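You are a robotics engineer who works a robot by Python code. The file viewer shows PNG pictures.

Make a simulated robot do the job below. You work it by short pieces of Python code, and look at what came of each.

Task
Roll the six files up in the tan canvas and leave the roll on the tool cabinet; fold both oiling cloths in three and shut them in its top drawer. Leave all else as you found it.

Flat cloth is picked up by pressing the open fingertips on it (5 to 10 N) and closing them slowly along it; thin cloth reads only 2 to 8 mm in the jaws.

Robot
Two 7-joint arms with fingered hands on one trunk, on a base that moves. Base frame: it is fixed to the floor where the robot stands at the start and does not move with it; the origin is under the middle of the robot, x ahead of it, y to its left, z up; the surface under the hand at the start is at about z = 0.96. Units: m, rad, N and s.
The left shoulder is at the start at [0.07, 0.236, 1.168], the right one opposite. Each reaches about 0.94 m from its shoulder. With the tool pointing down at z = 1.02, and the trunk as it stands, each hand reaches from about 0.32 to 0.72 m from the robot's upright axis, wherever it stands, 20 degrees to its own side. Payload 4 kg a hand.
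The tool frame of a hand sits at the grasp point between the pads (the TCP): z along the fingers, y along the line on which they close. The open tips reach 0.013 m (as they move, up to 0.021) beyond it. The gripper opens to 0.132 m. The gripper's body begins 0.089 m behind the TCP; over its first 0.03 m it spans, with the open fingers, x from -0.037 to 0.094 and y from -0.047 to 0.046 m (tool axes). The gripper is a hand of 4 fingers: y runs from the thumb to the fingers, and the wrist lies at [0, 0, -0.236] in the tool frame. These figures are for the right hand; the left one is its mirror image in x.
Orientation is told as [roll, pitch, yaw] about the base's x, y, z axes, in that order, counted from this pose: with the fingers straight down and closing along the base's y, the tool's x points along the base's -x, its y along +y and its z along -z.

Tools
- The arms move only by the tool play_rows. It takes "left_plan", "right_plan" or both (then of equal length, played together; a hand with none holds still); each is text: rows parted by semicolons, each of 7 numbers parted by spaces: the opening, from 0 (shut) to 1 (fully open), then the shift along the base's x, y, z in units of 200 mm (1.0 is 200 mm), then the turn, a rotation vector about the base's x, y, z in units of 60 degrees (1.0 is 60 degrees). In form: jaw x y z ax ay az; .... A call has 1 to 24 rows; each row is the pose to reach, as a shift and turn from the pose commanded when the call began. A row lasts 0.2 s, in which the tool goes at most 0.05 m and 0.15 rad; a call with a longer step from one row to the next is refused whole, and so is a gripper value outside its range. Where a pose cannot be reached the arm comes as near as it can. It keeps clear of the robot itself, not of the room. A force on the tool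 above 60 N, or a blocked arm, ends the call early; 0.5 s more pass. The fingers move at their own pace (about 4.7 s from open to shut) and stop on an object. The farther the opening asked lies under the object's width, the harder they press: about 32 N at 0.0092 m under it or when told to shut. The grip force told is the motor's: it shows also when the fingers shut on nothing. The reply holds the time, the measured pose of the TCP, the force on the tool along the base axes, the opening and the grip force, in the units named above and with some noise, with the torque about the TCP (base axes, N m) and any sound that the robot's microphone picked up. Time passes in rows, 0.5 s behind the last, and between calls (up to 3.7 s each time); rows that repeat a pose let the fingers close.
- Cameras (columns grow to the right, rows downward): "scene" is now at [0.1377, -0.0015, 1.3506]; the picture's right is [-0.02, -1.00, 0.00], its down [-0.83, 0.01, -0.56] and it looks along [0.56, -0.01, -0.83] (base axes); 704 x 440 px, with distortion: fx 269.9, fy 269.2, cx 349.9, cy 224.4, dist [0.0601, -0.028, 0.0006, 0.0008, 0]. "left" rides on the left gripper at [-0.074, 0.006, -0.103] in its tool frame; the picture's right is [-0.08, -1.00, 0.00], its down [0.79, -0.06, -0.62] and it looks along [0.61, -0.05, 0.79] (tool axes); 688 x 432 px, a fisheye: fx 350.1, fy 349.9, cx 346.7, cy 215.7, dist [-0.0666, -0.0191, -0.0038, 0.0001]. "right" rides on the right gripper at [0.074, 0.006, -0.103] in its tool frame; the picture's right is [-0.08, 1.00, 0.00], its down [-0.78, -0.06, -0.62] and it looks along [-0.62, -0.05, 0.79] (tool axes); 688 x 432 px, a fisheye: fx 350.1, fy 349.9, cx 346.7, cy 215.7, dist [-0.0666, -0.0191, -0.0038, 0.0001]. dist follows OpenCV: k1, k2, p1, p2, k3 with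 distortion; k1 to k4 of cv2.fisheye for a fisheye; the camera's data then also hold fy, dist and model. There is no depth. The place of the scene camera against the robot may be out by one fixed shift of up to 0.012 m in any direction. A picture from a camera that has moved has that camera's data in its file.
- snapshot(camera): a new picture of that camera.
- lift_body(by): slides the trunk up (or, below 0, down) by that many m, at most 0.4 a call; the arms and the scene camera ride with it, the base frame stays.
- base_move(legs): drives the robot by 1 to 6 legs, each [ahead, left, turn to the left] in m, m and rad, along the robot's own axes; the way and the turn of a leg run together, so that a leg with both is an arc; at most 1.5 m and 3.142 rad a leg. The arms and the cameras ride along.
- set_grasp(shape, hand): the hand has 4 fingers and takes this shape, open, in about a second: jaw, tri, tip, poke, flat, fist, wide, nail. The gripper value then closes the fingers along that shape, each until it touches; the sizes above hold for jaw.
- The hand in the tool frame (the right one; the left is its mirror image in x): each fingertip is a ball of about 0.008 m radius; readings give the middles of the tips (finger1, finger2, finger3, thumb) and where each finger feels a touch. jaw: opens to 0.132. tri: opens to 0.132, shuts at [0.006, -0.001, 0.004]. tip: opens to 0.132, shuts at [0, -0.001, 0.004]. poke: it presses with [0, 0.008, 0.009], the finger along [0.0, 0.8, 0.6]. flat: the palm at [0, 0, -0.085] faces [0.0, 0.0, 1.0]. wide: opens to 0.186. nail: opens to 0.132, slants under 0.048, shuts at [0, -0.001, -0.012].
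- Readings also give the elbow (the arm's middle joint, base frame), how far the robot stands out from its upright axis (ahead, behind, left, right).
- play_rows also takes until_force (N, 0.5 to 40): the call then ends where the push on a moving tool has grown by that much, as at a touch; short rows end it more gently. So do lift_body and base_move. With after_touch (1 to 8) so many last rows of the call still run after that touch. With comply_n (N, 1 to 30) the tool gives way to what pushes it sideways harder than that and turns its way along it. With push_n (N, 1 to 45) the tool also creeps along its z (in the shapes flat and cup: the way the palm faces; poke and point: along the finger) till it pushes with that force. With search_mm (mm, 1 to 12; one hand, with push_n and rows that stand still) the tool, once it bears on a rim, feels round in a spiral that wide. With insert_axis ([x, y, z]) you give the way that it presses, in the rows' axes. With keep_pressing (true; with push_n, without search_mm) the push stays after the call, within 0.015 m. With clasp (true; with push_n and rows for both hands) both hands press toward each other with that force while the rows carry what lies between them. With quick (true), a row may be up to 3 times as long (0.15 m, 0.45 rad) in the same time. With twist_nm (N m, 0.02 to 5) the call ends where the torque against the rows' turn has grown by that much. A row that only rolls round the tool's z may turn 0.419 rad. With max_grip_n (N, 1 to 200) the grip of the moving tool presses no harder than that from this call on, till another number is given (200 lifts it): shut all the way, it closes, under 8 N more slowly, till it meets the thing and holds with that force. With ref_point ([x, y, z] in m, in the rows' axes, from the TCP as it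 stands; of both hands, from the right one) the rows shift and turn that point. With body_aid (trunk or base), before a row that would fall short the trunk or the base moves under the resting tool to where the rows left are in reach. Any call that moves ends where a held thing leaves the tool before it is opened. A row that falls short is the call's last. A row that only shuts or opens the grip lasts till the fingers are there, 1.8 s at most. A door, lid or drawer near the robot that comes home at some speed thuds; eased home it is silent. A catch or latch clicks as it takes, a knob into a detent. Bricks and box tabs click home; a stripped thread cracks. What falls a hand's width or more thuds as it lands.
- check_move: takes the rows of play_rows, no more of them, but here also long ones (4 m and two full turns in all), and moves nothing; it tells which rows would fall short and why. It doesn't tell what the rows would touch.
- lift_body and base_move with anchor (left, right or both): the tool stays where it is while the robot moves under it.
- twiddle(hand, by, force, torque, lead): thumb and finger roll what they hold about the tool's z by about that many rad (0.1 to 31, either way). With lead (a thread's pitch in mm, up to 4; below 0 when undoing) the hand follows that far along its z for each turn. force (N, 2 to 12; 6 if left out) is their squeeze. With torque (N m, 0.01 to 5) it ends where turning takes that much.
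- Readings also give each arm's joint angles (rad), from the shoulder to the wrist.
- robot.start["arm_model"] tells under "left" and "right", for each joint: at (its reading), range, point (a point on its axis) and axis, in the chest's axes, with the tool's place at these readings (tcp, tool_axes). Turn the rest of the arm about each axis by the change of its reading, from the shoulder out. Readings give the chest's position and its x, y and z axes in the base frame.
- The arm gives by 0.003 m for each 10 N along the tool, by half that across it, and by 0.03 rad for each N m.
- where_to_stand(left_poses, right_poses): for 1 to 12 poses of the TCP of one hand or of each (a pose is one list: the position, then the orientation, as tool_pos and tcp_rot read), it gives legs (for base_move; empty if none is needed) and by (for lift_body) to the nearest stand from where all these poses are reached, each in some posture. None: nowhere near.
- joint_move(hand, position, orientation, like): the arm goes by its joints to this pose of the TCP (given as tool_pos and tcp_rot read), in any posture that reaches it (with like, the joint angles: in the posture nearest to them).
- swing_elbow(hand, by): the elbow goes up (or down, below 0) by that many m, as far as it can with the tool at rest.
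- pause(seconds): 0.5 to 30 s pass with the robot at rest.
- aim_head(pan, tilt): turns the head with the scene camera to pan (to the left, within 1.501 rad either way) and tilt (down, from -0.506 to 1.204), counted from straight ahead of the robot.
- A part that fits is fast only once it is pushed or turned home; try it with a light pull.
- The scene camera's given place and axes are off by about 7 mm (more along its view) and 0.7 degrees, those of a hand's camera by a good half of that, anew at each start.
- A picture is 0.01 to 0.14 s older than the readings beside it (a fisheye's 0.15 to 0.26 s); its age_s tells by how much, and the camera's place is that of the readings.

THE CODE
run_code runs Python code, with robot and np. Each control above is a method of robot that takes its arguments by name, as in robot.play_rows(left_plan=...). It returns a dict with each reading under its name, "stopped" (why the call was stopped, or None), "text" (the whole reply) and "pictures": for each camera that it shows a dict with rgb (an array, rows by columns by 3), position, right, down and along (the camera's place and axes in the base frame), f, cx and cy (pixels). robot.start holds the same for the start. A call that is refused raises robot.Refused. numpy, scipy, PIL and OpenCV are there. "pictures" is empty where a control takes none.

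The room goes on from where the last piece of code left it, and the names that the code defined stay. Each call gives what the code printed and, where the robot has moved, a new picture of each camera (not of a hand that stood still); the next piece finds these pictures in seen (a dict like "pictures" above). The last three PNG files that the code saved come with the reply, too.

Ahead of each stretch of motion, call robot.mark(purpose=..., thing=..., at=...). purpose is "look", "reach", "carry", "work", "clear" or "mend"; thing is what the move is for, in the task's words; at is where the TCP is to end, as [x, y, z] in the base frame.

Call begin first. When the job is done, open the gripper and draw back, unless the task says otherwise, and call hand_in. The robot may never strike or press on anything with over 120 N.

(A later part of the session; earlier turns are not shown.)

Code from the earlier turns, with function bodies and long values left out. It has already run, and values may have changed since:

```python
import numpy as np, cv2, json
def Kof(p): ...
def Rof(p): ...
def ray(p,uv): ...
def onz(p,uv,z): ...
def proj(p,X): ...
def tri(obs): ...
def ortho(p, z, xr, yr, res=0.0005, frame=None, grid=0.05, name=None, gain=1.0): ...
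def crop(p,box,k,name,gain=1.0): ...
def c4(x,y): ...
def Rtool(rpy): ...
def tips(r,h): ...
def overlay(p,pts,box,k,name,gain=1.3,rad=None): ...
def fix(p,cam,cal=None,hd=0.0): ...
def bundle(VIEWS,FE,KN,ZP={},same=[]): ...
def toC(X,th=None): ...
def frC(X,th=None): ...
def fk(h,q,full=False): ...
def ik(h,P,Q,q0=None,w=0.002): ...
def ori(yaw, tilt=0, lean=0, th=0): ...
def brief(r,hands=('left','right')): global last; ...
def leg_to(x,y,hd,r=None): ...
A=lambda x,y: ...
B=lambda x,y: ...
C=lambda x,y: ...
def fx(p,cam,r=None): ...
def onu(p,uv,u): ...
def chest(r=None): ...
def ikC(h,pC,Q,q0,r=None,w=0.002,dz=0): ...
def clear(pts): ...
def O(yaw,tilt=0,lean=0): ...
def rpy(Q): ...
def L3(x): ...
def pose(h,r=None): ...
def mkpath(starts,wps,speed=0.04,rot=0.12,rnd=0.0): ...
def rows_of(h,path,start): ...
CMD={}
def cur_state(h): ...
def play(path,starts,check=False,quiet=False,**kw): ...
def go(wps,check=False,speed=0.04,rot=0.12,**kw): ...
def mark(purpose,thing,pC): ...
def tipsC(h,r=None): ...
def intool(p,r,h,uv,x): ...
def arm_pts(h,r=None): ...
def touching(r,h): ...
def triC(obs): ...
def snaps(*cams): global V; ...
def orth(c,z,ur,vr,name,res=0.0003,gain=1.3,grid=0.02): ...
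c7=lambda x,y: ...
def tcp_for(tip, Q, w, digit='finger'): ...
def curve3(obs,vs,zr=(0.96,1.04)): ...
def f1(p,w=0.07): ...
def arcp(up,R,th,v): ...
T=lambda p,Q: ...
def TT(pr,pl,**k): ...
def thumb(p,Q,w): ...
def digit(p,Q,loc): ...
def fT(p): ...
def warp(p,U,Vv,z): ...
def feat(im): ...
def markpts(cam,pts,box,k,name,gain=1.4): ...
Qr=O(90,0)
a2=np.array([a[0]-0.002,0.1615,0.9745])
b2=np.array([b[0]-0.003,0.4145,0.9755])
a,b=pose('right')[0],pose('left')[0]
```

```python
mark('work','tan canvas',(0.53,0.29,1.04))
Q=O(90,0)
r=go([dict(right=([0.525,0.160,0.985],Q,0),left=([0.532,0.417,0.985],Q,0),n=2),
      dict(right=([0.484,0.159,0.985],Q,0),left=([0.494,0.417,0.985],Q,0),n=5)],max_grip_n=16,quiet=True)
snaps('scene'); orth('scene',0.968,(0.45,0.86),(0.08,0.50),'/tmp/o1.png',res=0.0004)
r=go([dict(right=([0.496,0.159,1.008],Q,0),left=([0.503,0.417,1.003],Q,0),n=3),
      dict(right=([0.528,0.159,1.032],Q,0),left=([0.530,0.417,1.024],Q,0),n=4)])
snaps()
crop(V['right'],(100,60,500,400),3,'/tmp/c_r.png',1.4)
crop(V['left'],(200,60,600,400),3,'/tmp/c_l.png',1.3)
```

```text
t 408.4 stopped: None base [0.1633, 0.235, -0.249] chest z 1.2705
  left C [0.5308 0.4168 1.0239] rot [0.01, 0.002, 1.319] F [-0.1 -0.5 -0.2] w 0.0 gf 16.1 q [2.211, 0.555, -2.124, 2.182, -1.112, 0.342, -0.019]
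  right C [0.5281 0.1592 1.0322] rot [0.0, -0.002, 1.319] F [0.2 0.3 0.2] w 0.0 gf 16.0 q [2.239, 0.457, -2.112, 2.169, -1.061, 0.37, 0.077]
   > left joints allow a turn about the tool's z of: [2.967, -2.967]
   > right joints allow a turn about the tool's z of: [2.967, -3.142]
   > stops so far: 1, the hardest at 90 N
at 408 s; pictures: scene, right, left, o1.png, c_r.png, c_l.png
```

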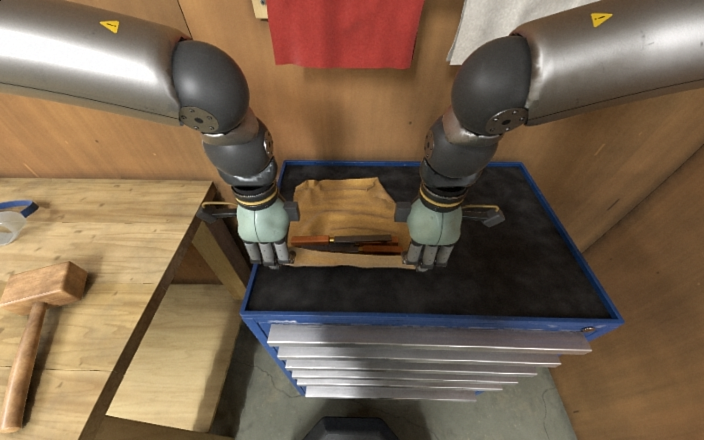

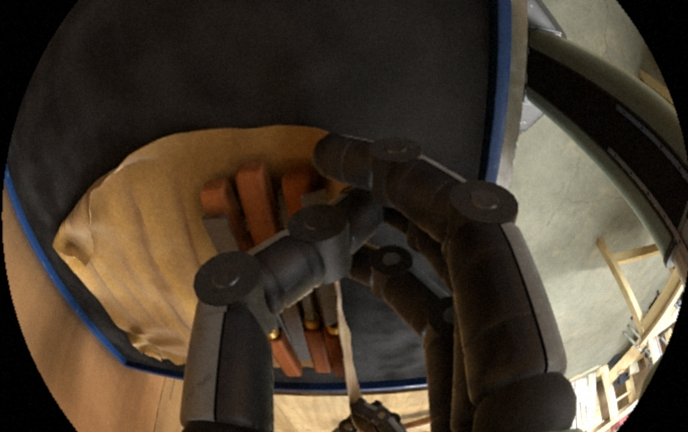

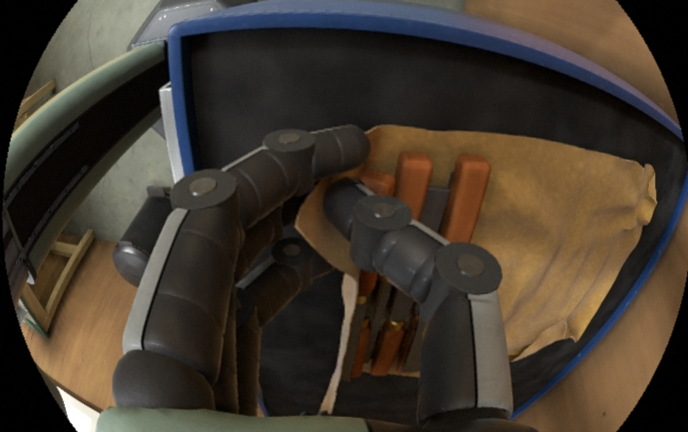

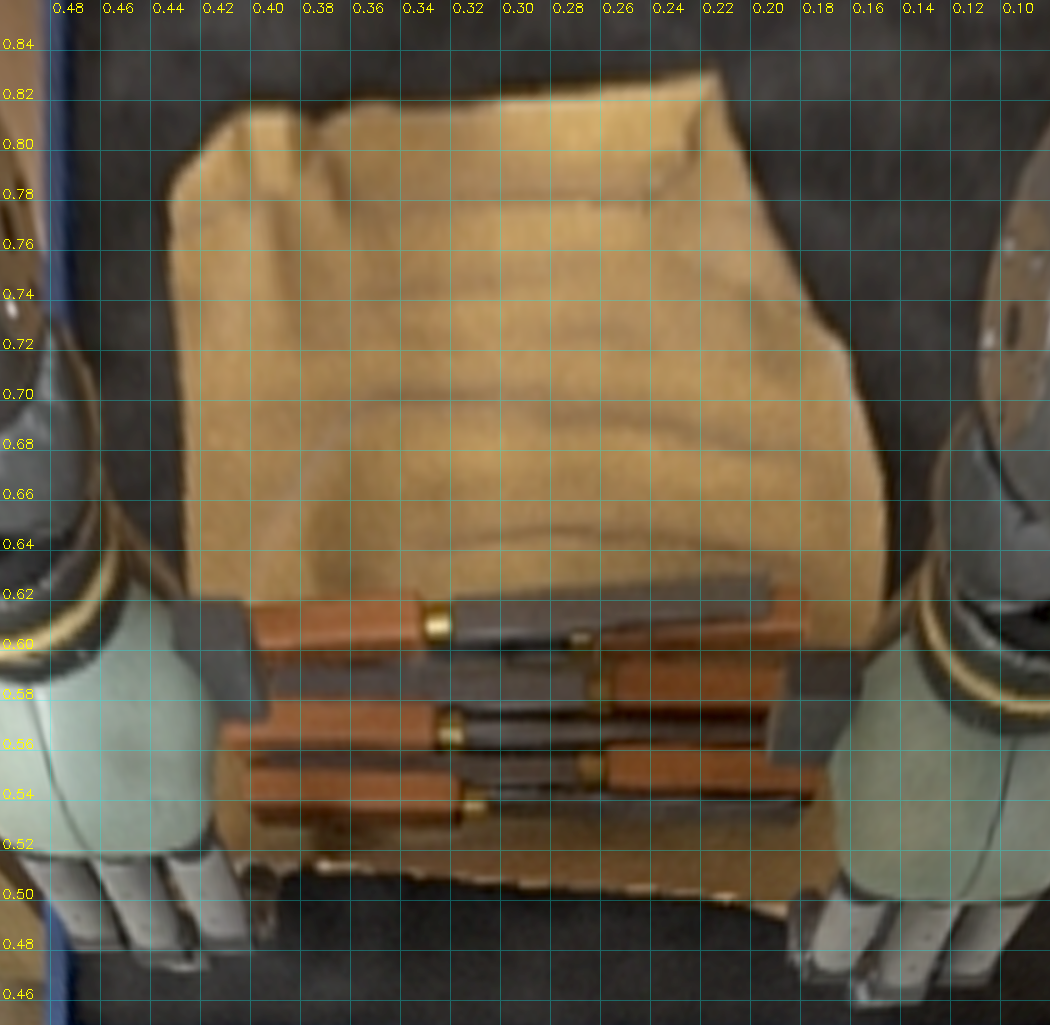

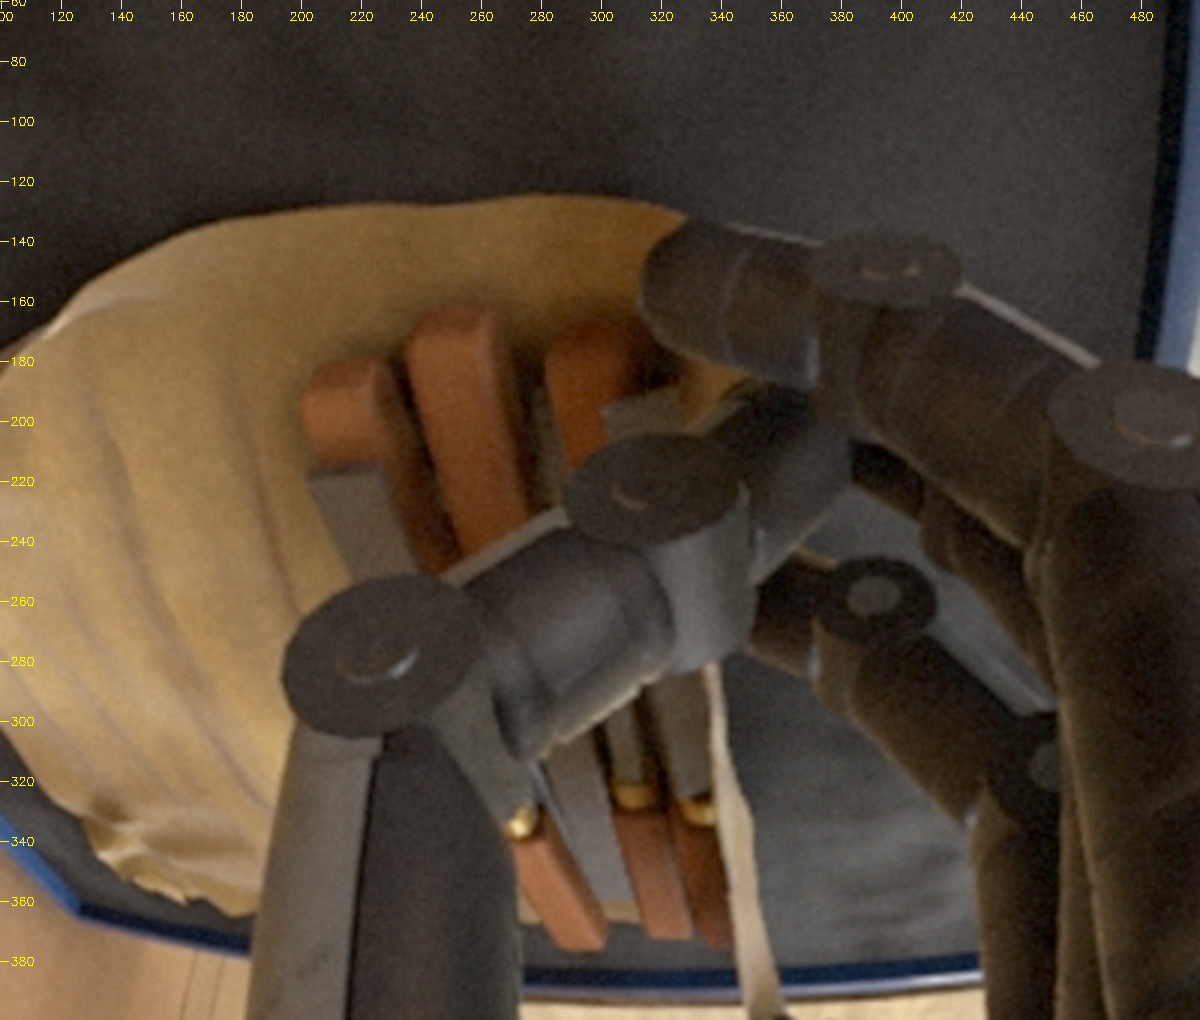

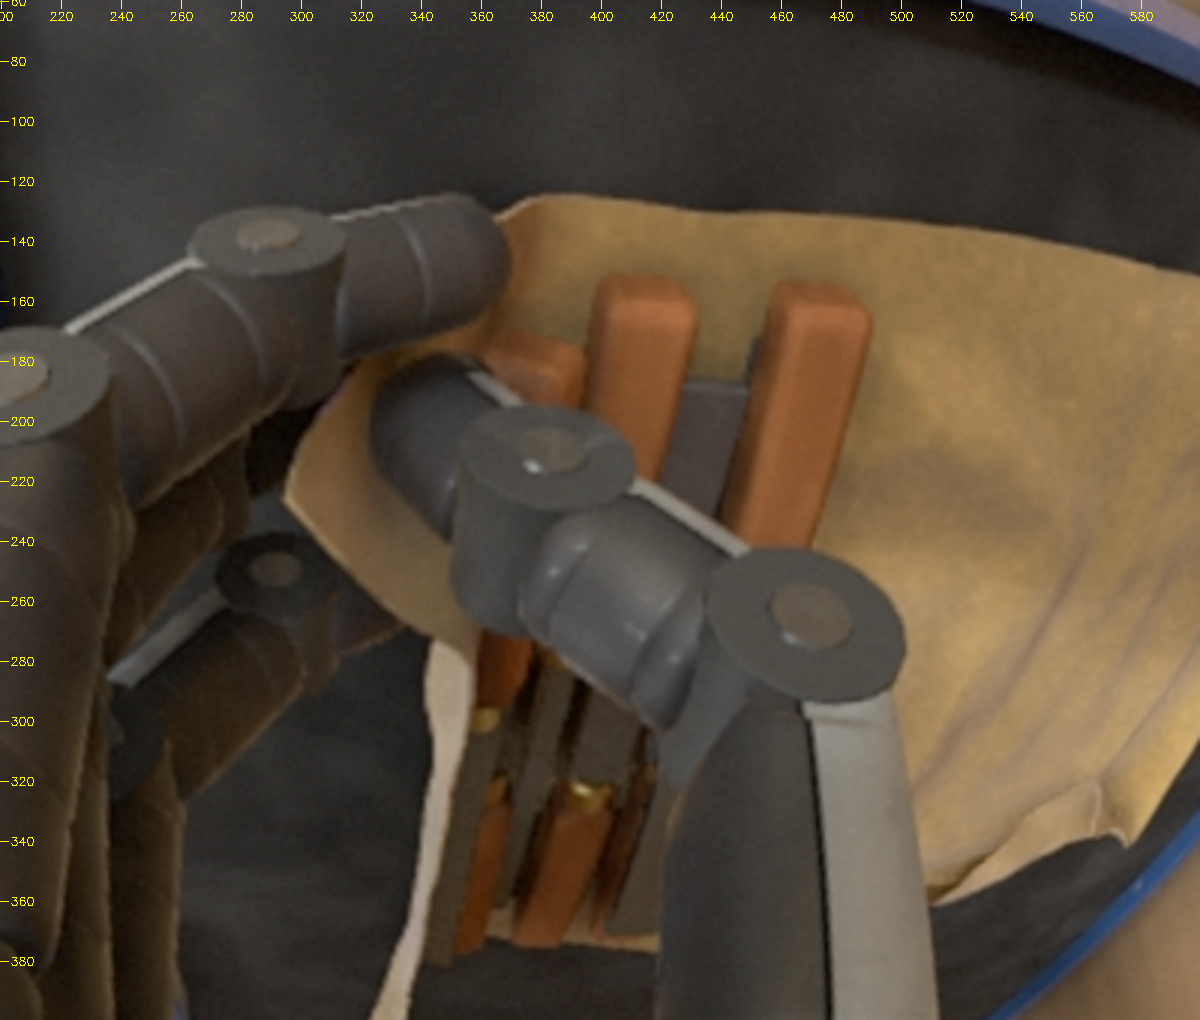

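```python
mark('work','tan canvas',(0.59,0.29,1.058))
r=go([dict(right=([0.555,0.159,1.050],Q,0),left=([0.555,0.417,1.040],Q,0),n=4),
      dict(right=([0.592,0.159,1.064],Q,0),left=([0.590,0.417,1.054],Q,0),n=5)])
snaps()
crop(V['right'],(100,40,500,400),3,'/tmp/c_r.png',1.4)
crop(V['left'],(200,40,600,400),3,'/tmp/c_l.png',1.3)
crop(V['scene'],(250,170,450,290),7,'/tmp/sc.png',1.2)
```

```text
t 410.7 stopped: None base [0.1633, 0.235, -0.249] chest z 1.2699
  left C [0.5897 0.4172 1.0538] rot [0.01, 0.002, 1.319] F [-0.1 -0.  -0.5] w 0.0 gf 16.1 q [2.227, 0.501, -2.129, 1.957, -1.159, 0.454, -0.185]
  right C [0.5919 0.1591 1.064 ] rot [0.0, -0.002, 1.319] F [ 0.   0.2 -0.2] w 0.0 gf 16.0 q [2.269, 0.401, -2.147, 1.932, -1.093, 0.497, -0.103]
   > left joints allow a turn about the tool's z of: [2.967, -3.142]
   > right joints allow a turn about the tool's z of: [3.142, -2.967]
   > stops so far: 1, the hardest at 90 N
at 411 s; pictures: scene, right, left, c_r.png, c_l.png, sc.png
```

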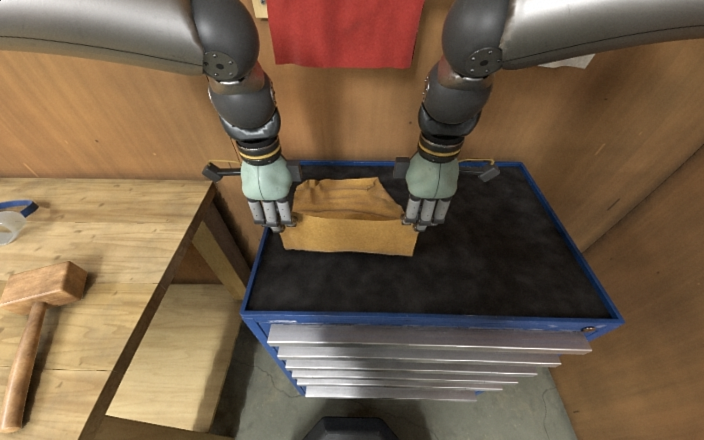

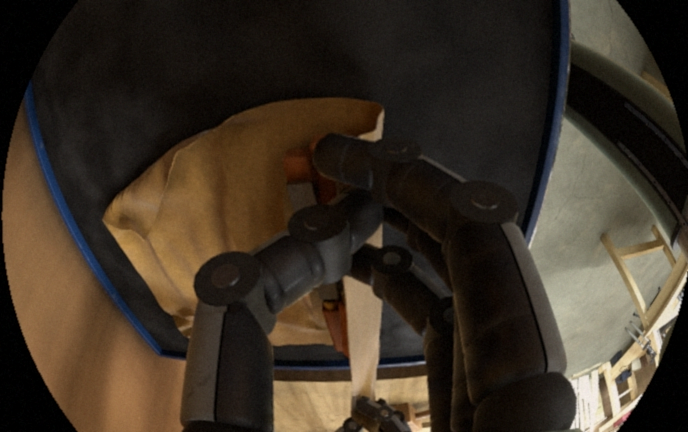

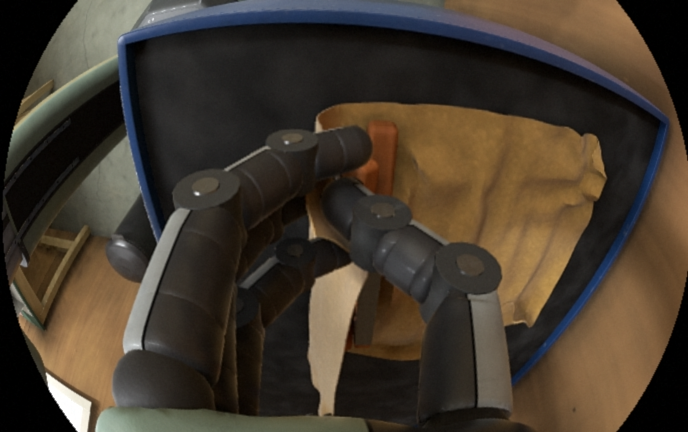

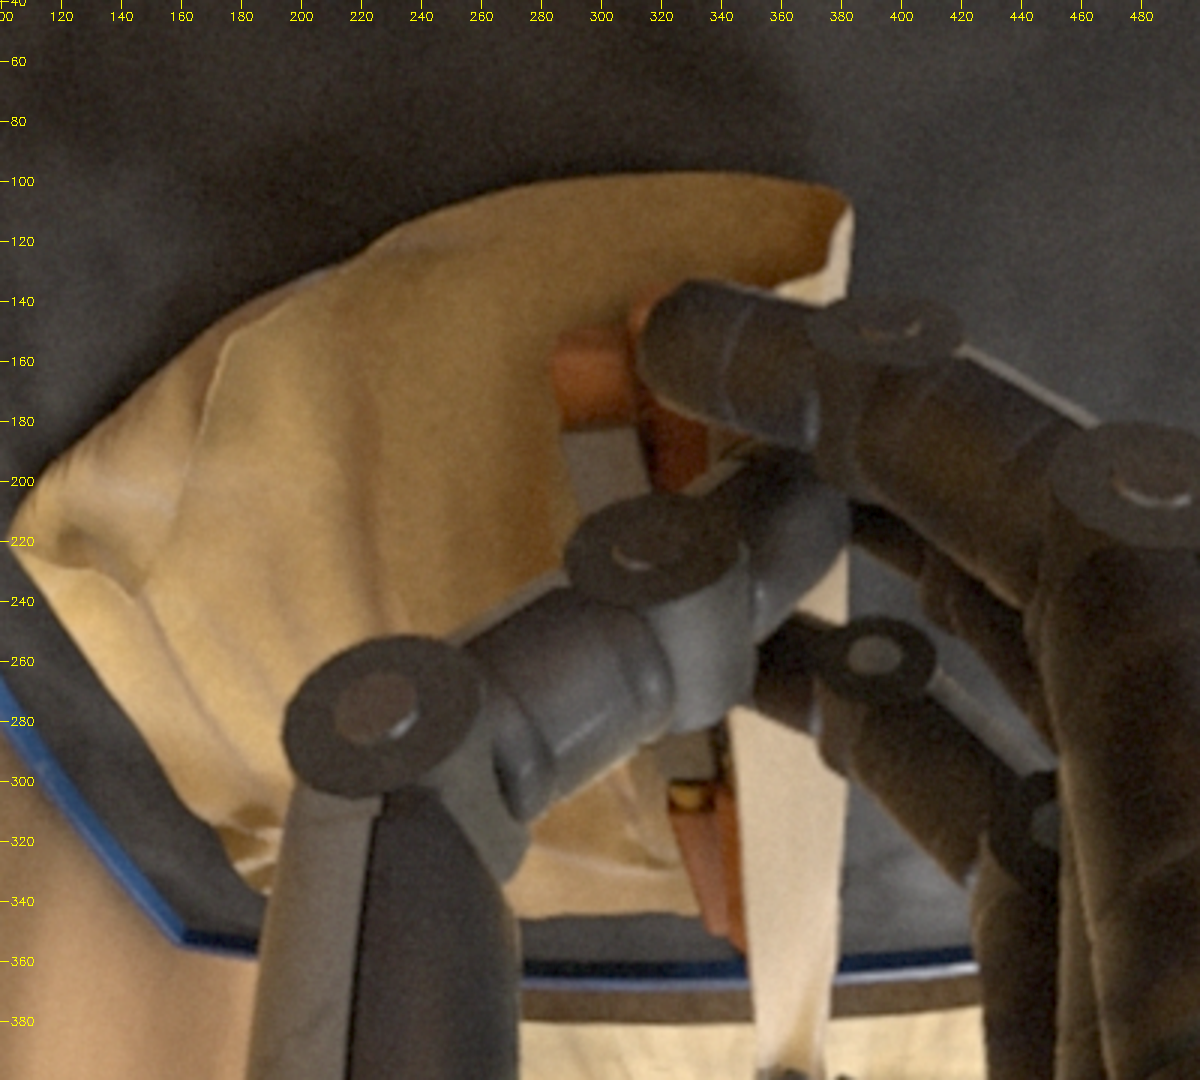

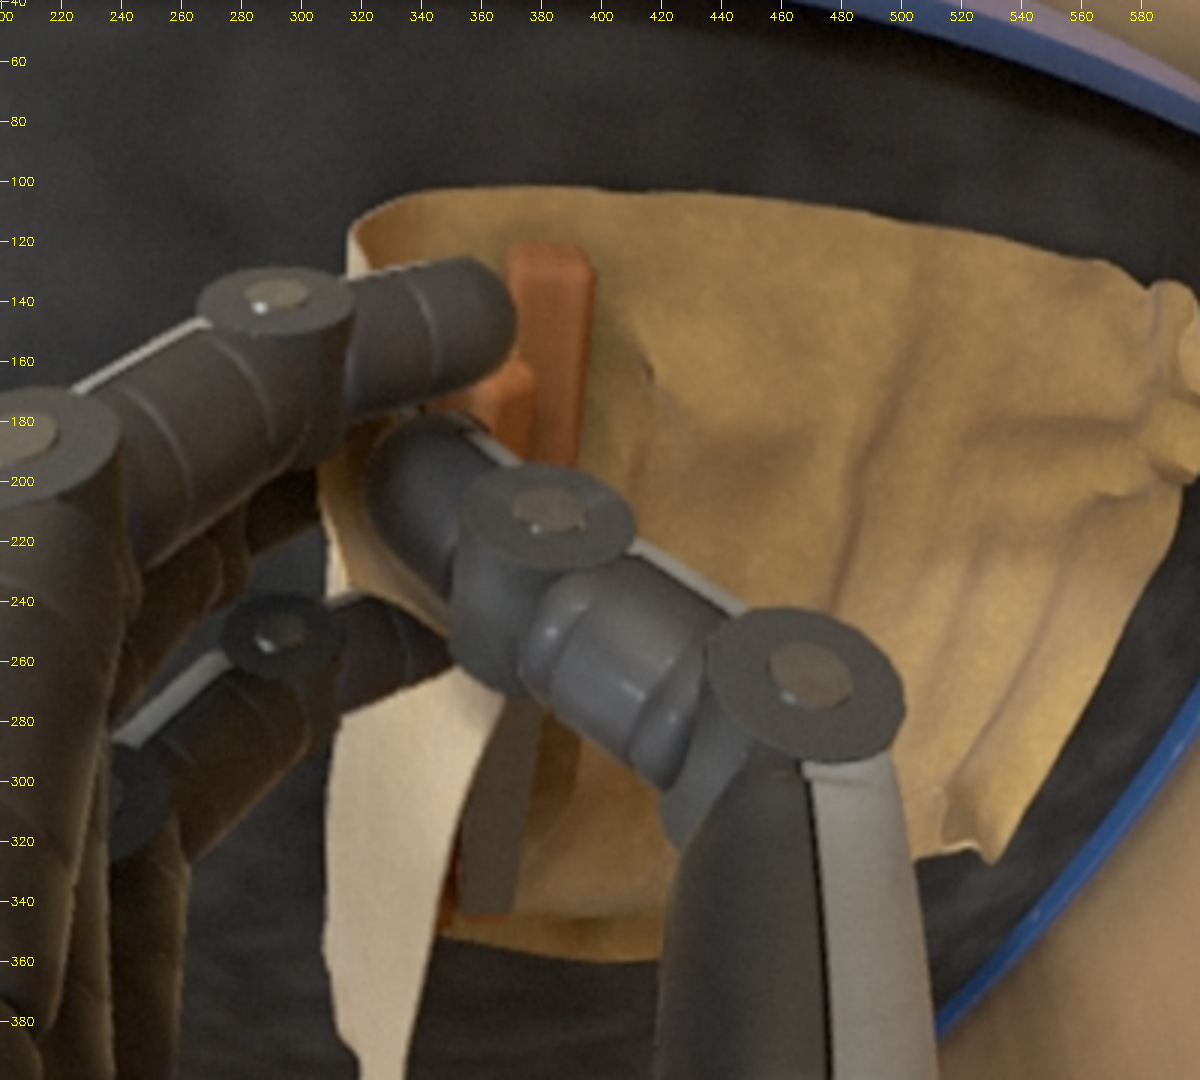

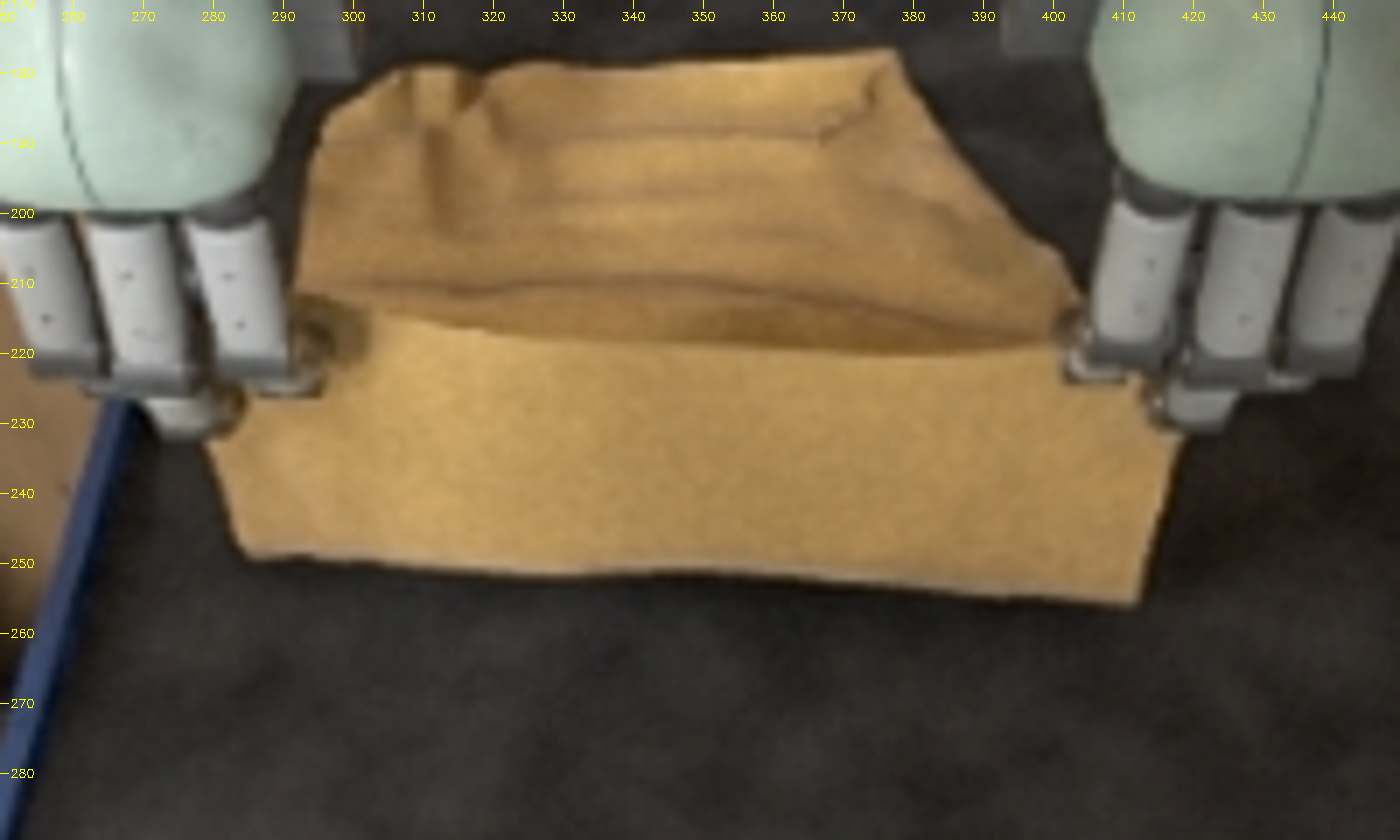

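```python
L_,R_,S_=V['left'],V['right'],V['scene']
print('near wall',[toC(onz(S_,uv,0.966)).round(3).tolist() for uv in((285,249),(315,251),(350,251),(380,254),(412,255))])
print('L3 end far/top',toC(onz(L_,(397,130),0.978)).round(3),toC(onz(L_,(370,124),0.978)).round(3))
print('R3 end',toC(onz(R_,(284,165),0.978)).round(3))
print('L1 top tri',triC([(L_,(368,163)),(R_,(345,355))]))
for z in(0.985,0.995,1.005): print(z,toC(onz(L_,(377,165),z)).round(3))
print('left edge',[toC(onz(L_,uv,0.961)).round(3).tolist() for uv in((335,104),(380,101),(440,104),(500,112),(560,125))])
print('right edge',[toC(onz(R_,uv,0.961)).round(3).tolist() for uv in((372,101),(330,97),(280,101),(230,116),(170,143),(104,212))])
orth('left',0.975,(0.54,0.84),(0.15,0.47),'/tmp/ol.png',res=0.0003,gain=1.4)
orth('right',0.975,(0.54,0.84),(0.11,0.43),'/tmp/or.png',res=0.0003,gain=1.5)
```

```text
near wall [[0.585, 0.424, 0.966], [0.581, 0.359, 0.966], [0.583, 0.283, 0.966], [0.576, 0.219, 0.966], [0.575, 0.151, 0.966]]
L3 end far/top [0.62  0.416 0.978] [0.605 0.418 0.978]
R3 end [0.633 0.185 0.978]
L1 top tri (array([0.6082, 0.3998, 0.9916]), [0.0033, 0.0033])
0.985 [0.611 0.396 0.985]
0.995 [0.609 0.401 0.995]
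1.005 [0.608 0.407 1.005]
left edge [[0.584, 0.422, 0.961], [0.611, 0.427, 0.961], [0.647, 0.429, 0.961], [0.689, 0.431, 0.961], [0.741, 0.432, 0.961]]
right edge [[0.576, 0.153, 0.961], [0.602, 0.149, 0.961], [0.633, 0.148, 0.961], [0.668, 0.154, 0.961], [0.72, 0.166, 0.961], [0.825, 0.221, 0.961]]
at 411 s; pictures: ol.png, or.png
```

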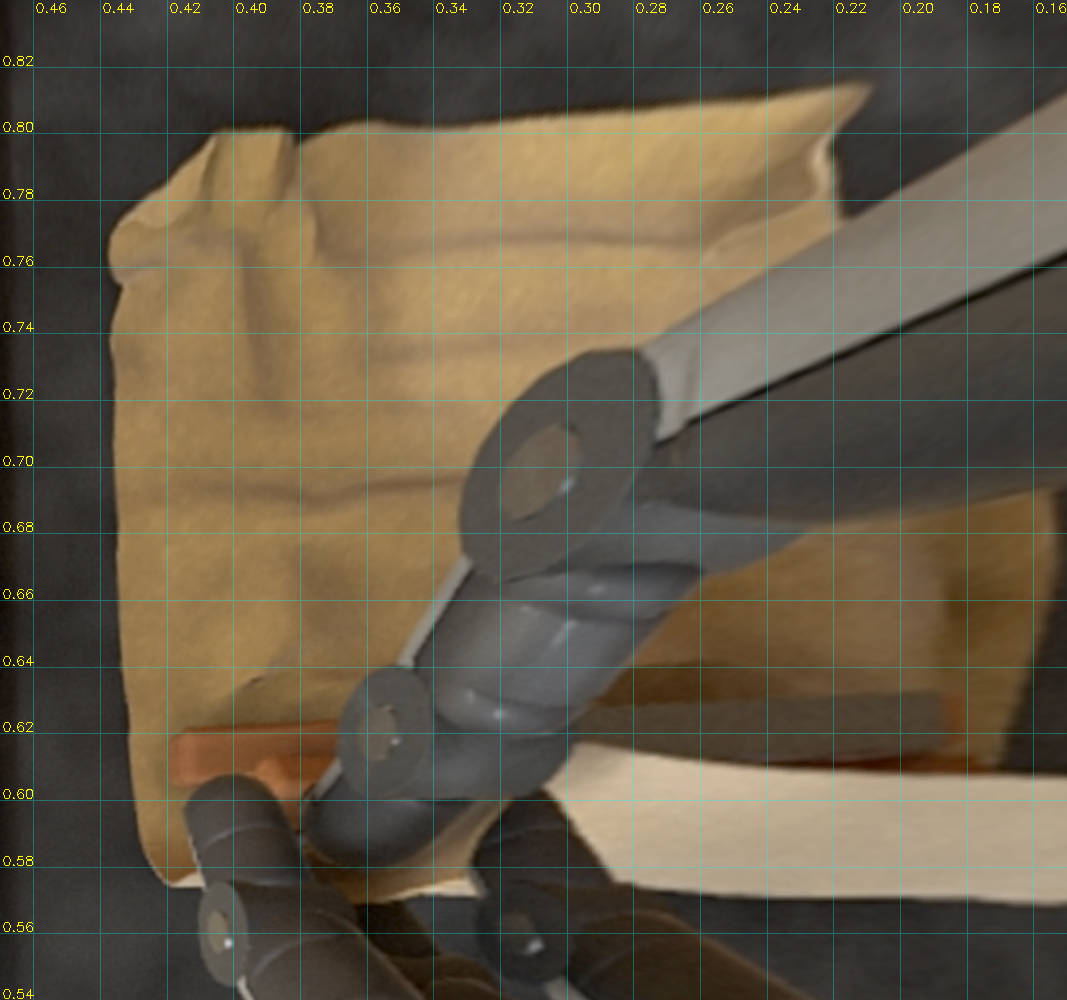

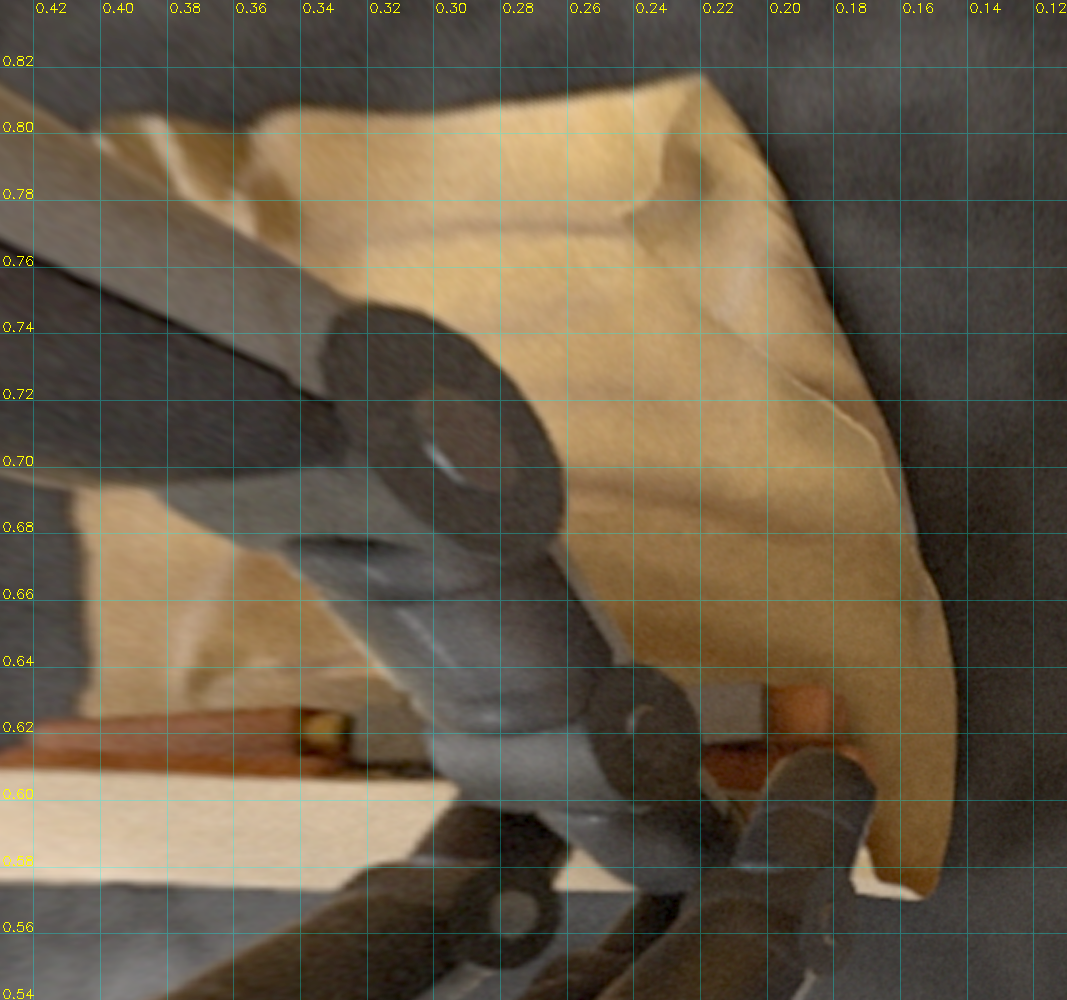

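```python
mark('work','tan canvas',(0.647,0.29,0.98))
Rw=[(0.616,1.063),(0.640,1.046),(0.655,1.021),(0.657,0.999)]
Lw=[(0.613,1.053),(0.634,1.039),(0.647,1.018),(0.650,0.998)]
r=go([dict(right=([a[0],0.159,a[1]],Q,0),left=([b[0],0.418,b[1]],Q,0),n=2) for a,b in zip(Rw,Lw)],quiet=True)
r=go([dict(right=([0.653,0.159,0.981],Q,0),left=([0.647,0.418,0.981],Q,0),n=3)],until_force=4)
CMD.clear()
snaps()
crop(V['right'],(200,40,600,400),3,'/tmp/c_r.png',1.4)
crop(V['left'],(100,40,500,400),3,'/tmp/c_l.png',1.3)
crop(V['scene'],(250,170,450,290),7,'/tmp/sc.png',1.2)
```

```text
t 414.0 stopped: stopped in row 3 (left hand): the force on the tool changed by as much as was asked; the commanded pose now lies on the row's line, as far along as the tool got base [0.1633, 0.235, -0.249] chest z 1.2698
  left C [0.6487 0.4177 0.9942] rot [0.005, 0.003, 1.319] F [-0.1  0.2  1.8] w 0.0 gf 16.2 q [2.082, 0.408, -2.215, 1.73, -1.079, 0.398, -0.305]
  right C [0.655  0.1594 0.9924] rot [0.0, -0.002, 1.319] F [ 0.1 -0.3  0.3] w 0.0 gf 15.9 q [2.068, 0.319, -2.203, 1.679, -1.058, 0.415, -0.25]
   > left joints allow a turn about the tool's z of: [2.793, -3.316]
   > right joints allow a turn about the tool's z of: [3.316, -2.793]
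   > stops so far: 1, the hardest at 90 N
   > stopped in row 3 (left hand): the force on the tool changed by as much as was asked; the commanded pose now lies on the row's line, as far along as the tool got
at 414 s; pictures: scene, right, left, c_r.png, c_l.png, sc.png
```

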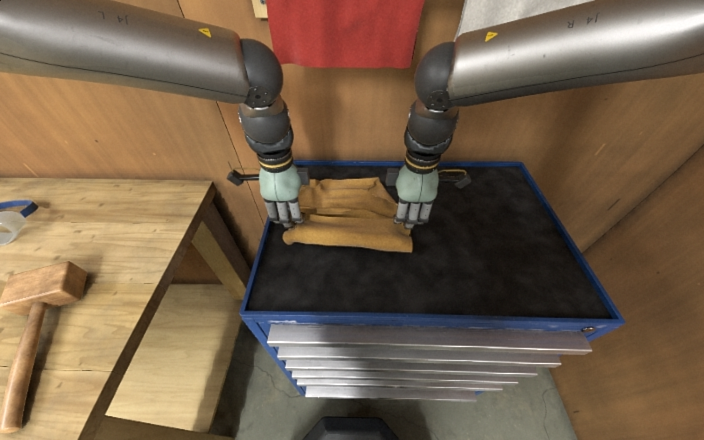

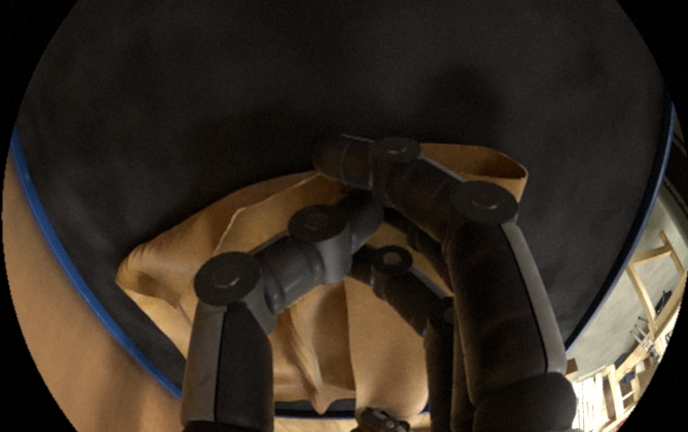

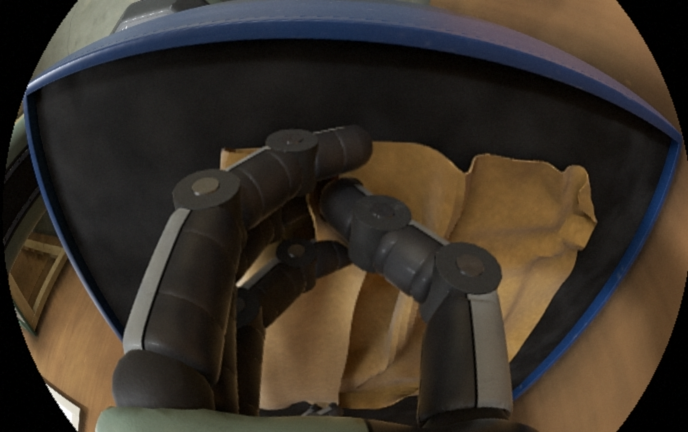

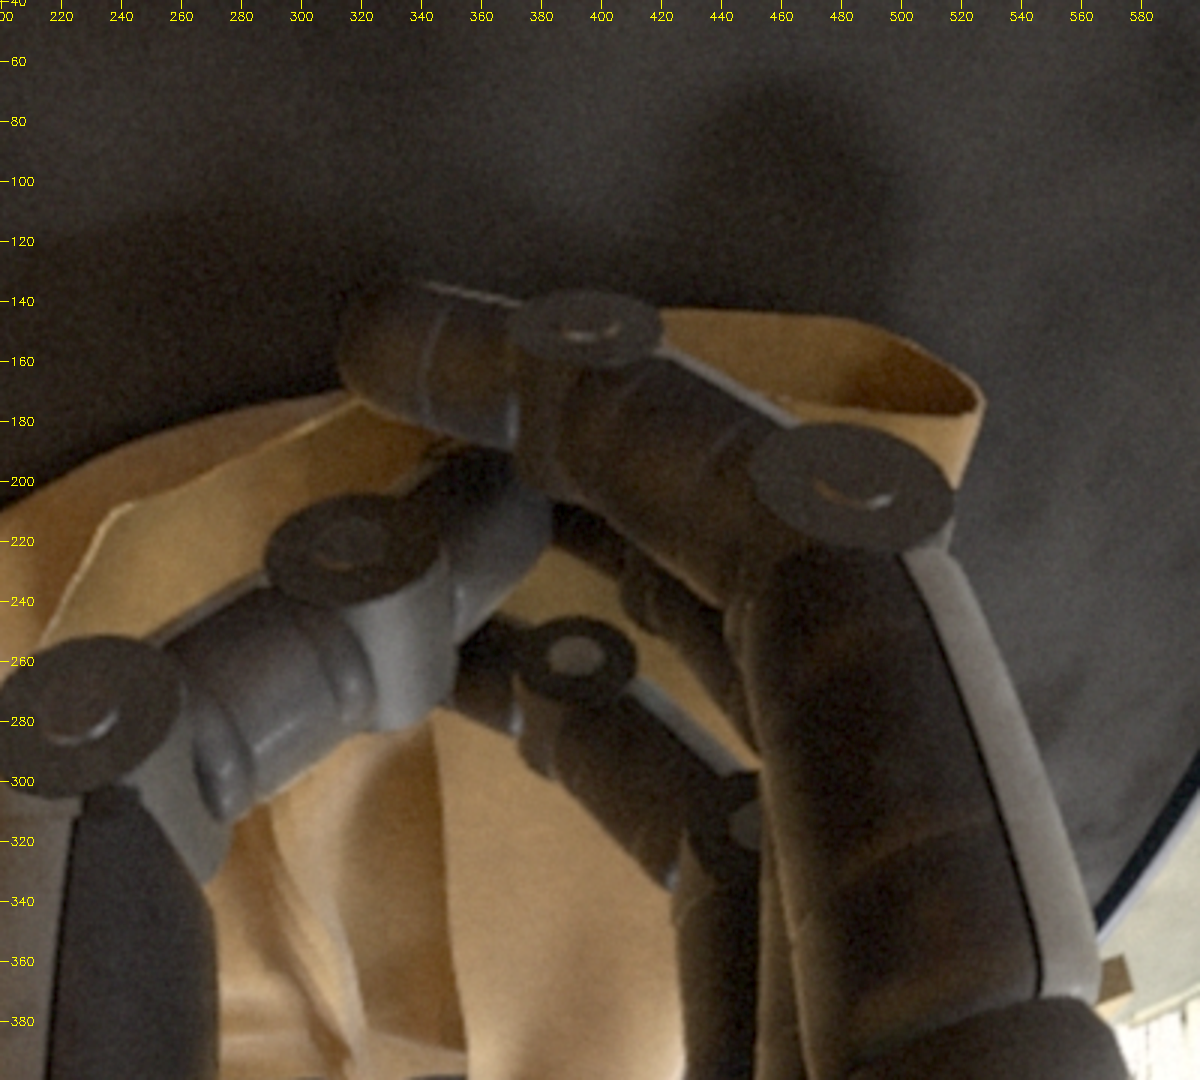

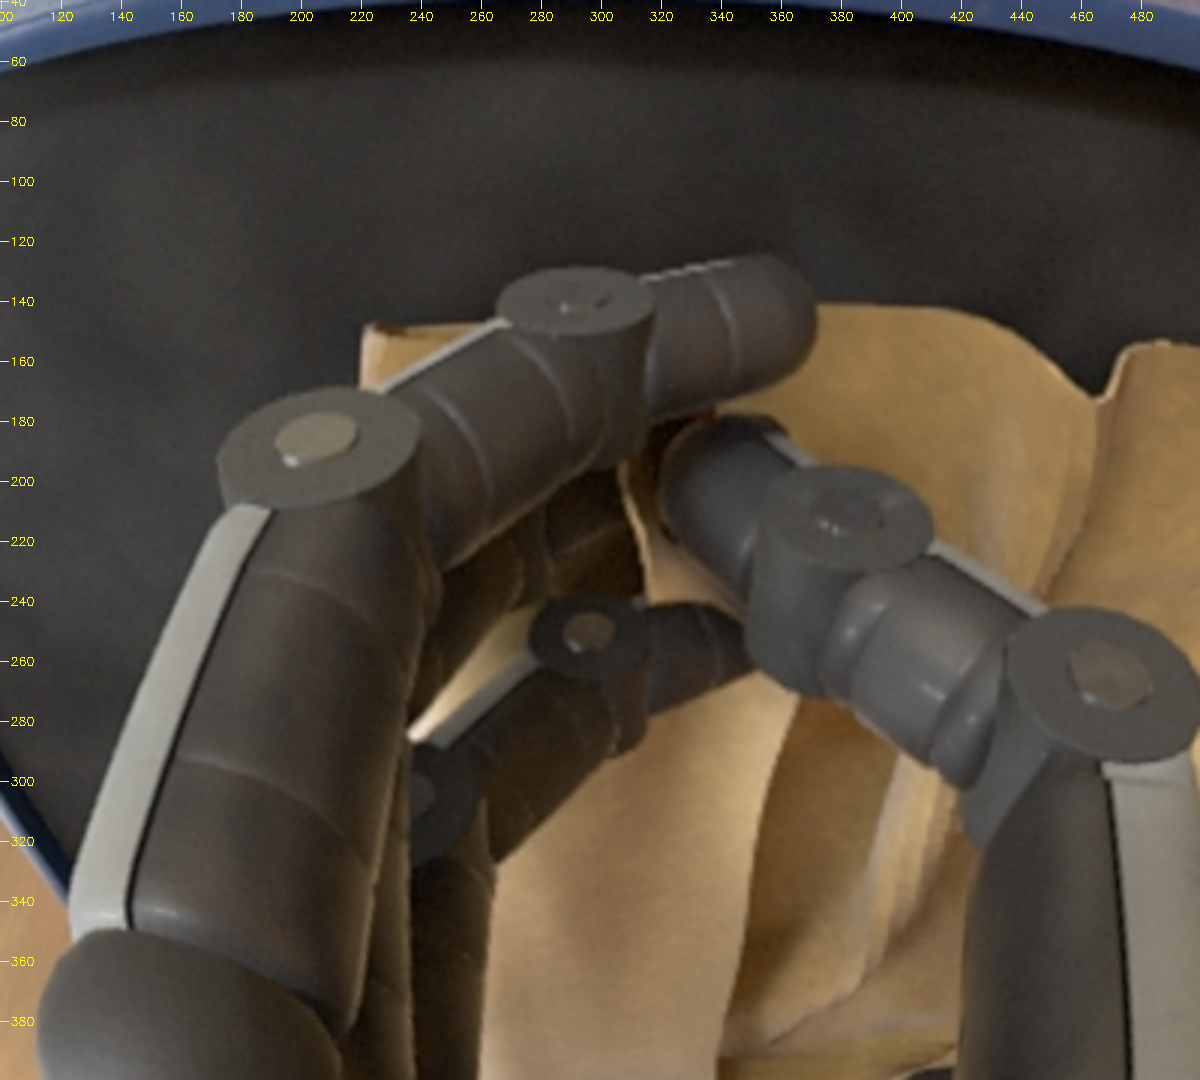

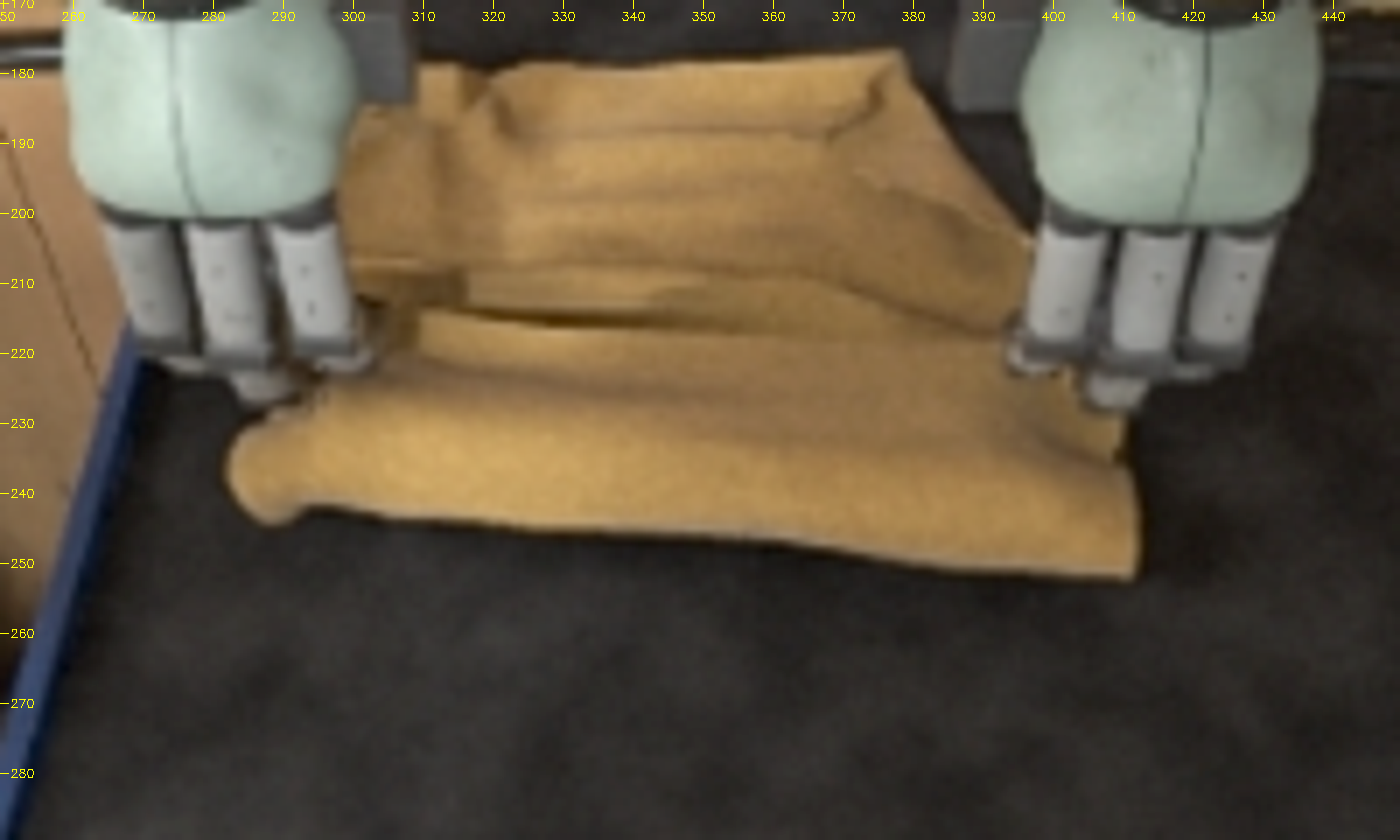

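```python
a,b=pose('right')[0],pose('left')[0]
mark('clear','tan canvas',(0.68,0.29,1.06))
r=go([dict(right=([a[0]+0.001,0.159,0.986],Q,0),left=([b[0]+0.001,0.418,b[2]+0.002],Q,0),n=1),
      dict(right=([a[0]+0.010,0.159,0.985],Q,0.018),left=([b[0]+0.014,0.418,b[2]+0.002],Q,0.018),n=5),
      dict(right=([a[0]+0.018,0.159,1.01],Q,0.026),left=([b[0]+0.026,0.418,1.02],Q,0.026),n=2),
      dict(right=([0.68,0.175,1.06],O(80,4),0.036),left=([0.68,0.405,1.06],O(100,4),0.036),n=3)])
snaps()
orth('left',0.975,(0.54,0.84),(0.15,0.47),'/tmp/ol.png',res=0.0003,gain=1.4)
orth('right',0.975,(0.54,0.84),(0.11,0.43),'/tmp/or.png',res=0.0003,gain=1.5)
crop(V['scene'],(250,160,450,280),7,'/tmp/sc.png',1.2)
```

```text
t 416.7 stopped: None base [0.1633, 0.235, -0.249] chest z 1.2699
  left C [0.6807 0.4057 1.0599] rot [-0.07, 0.012, 1.497] F [-0.   0.1  0.2] w 0.035 gf 0.0 q [2.155, 0.377, -2.143, 1.644, -1.168, 0.443, -0.173]
  right C [0.6805 0.1743 1.0603] rot [-0.07, -0.005, 1.152] F [ 0.3 -0.8  0.2] w 0.0353 gf 0.1 q [2.149, 0.284, -2.129, 1.602, -1.159, 0.468, -0.122]
   > left joints allow a turn about the tool's z of: [2.967, -3.142]
   > right joints allow a turn about the tool's z of: [3.142, -3.142]
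   > stops so far: 1, the hardest at 90 N
at 417 s; pictures: scene, right, left, ol.png, or.png, sc.png
```

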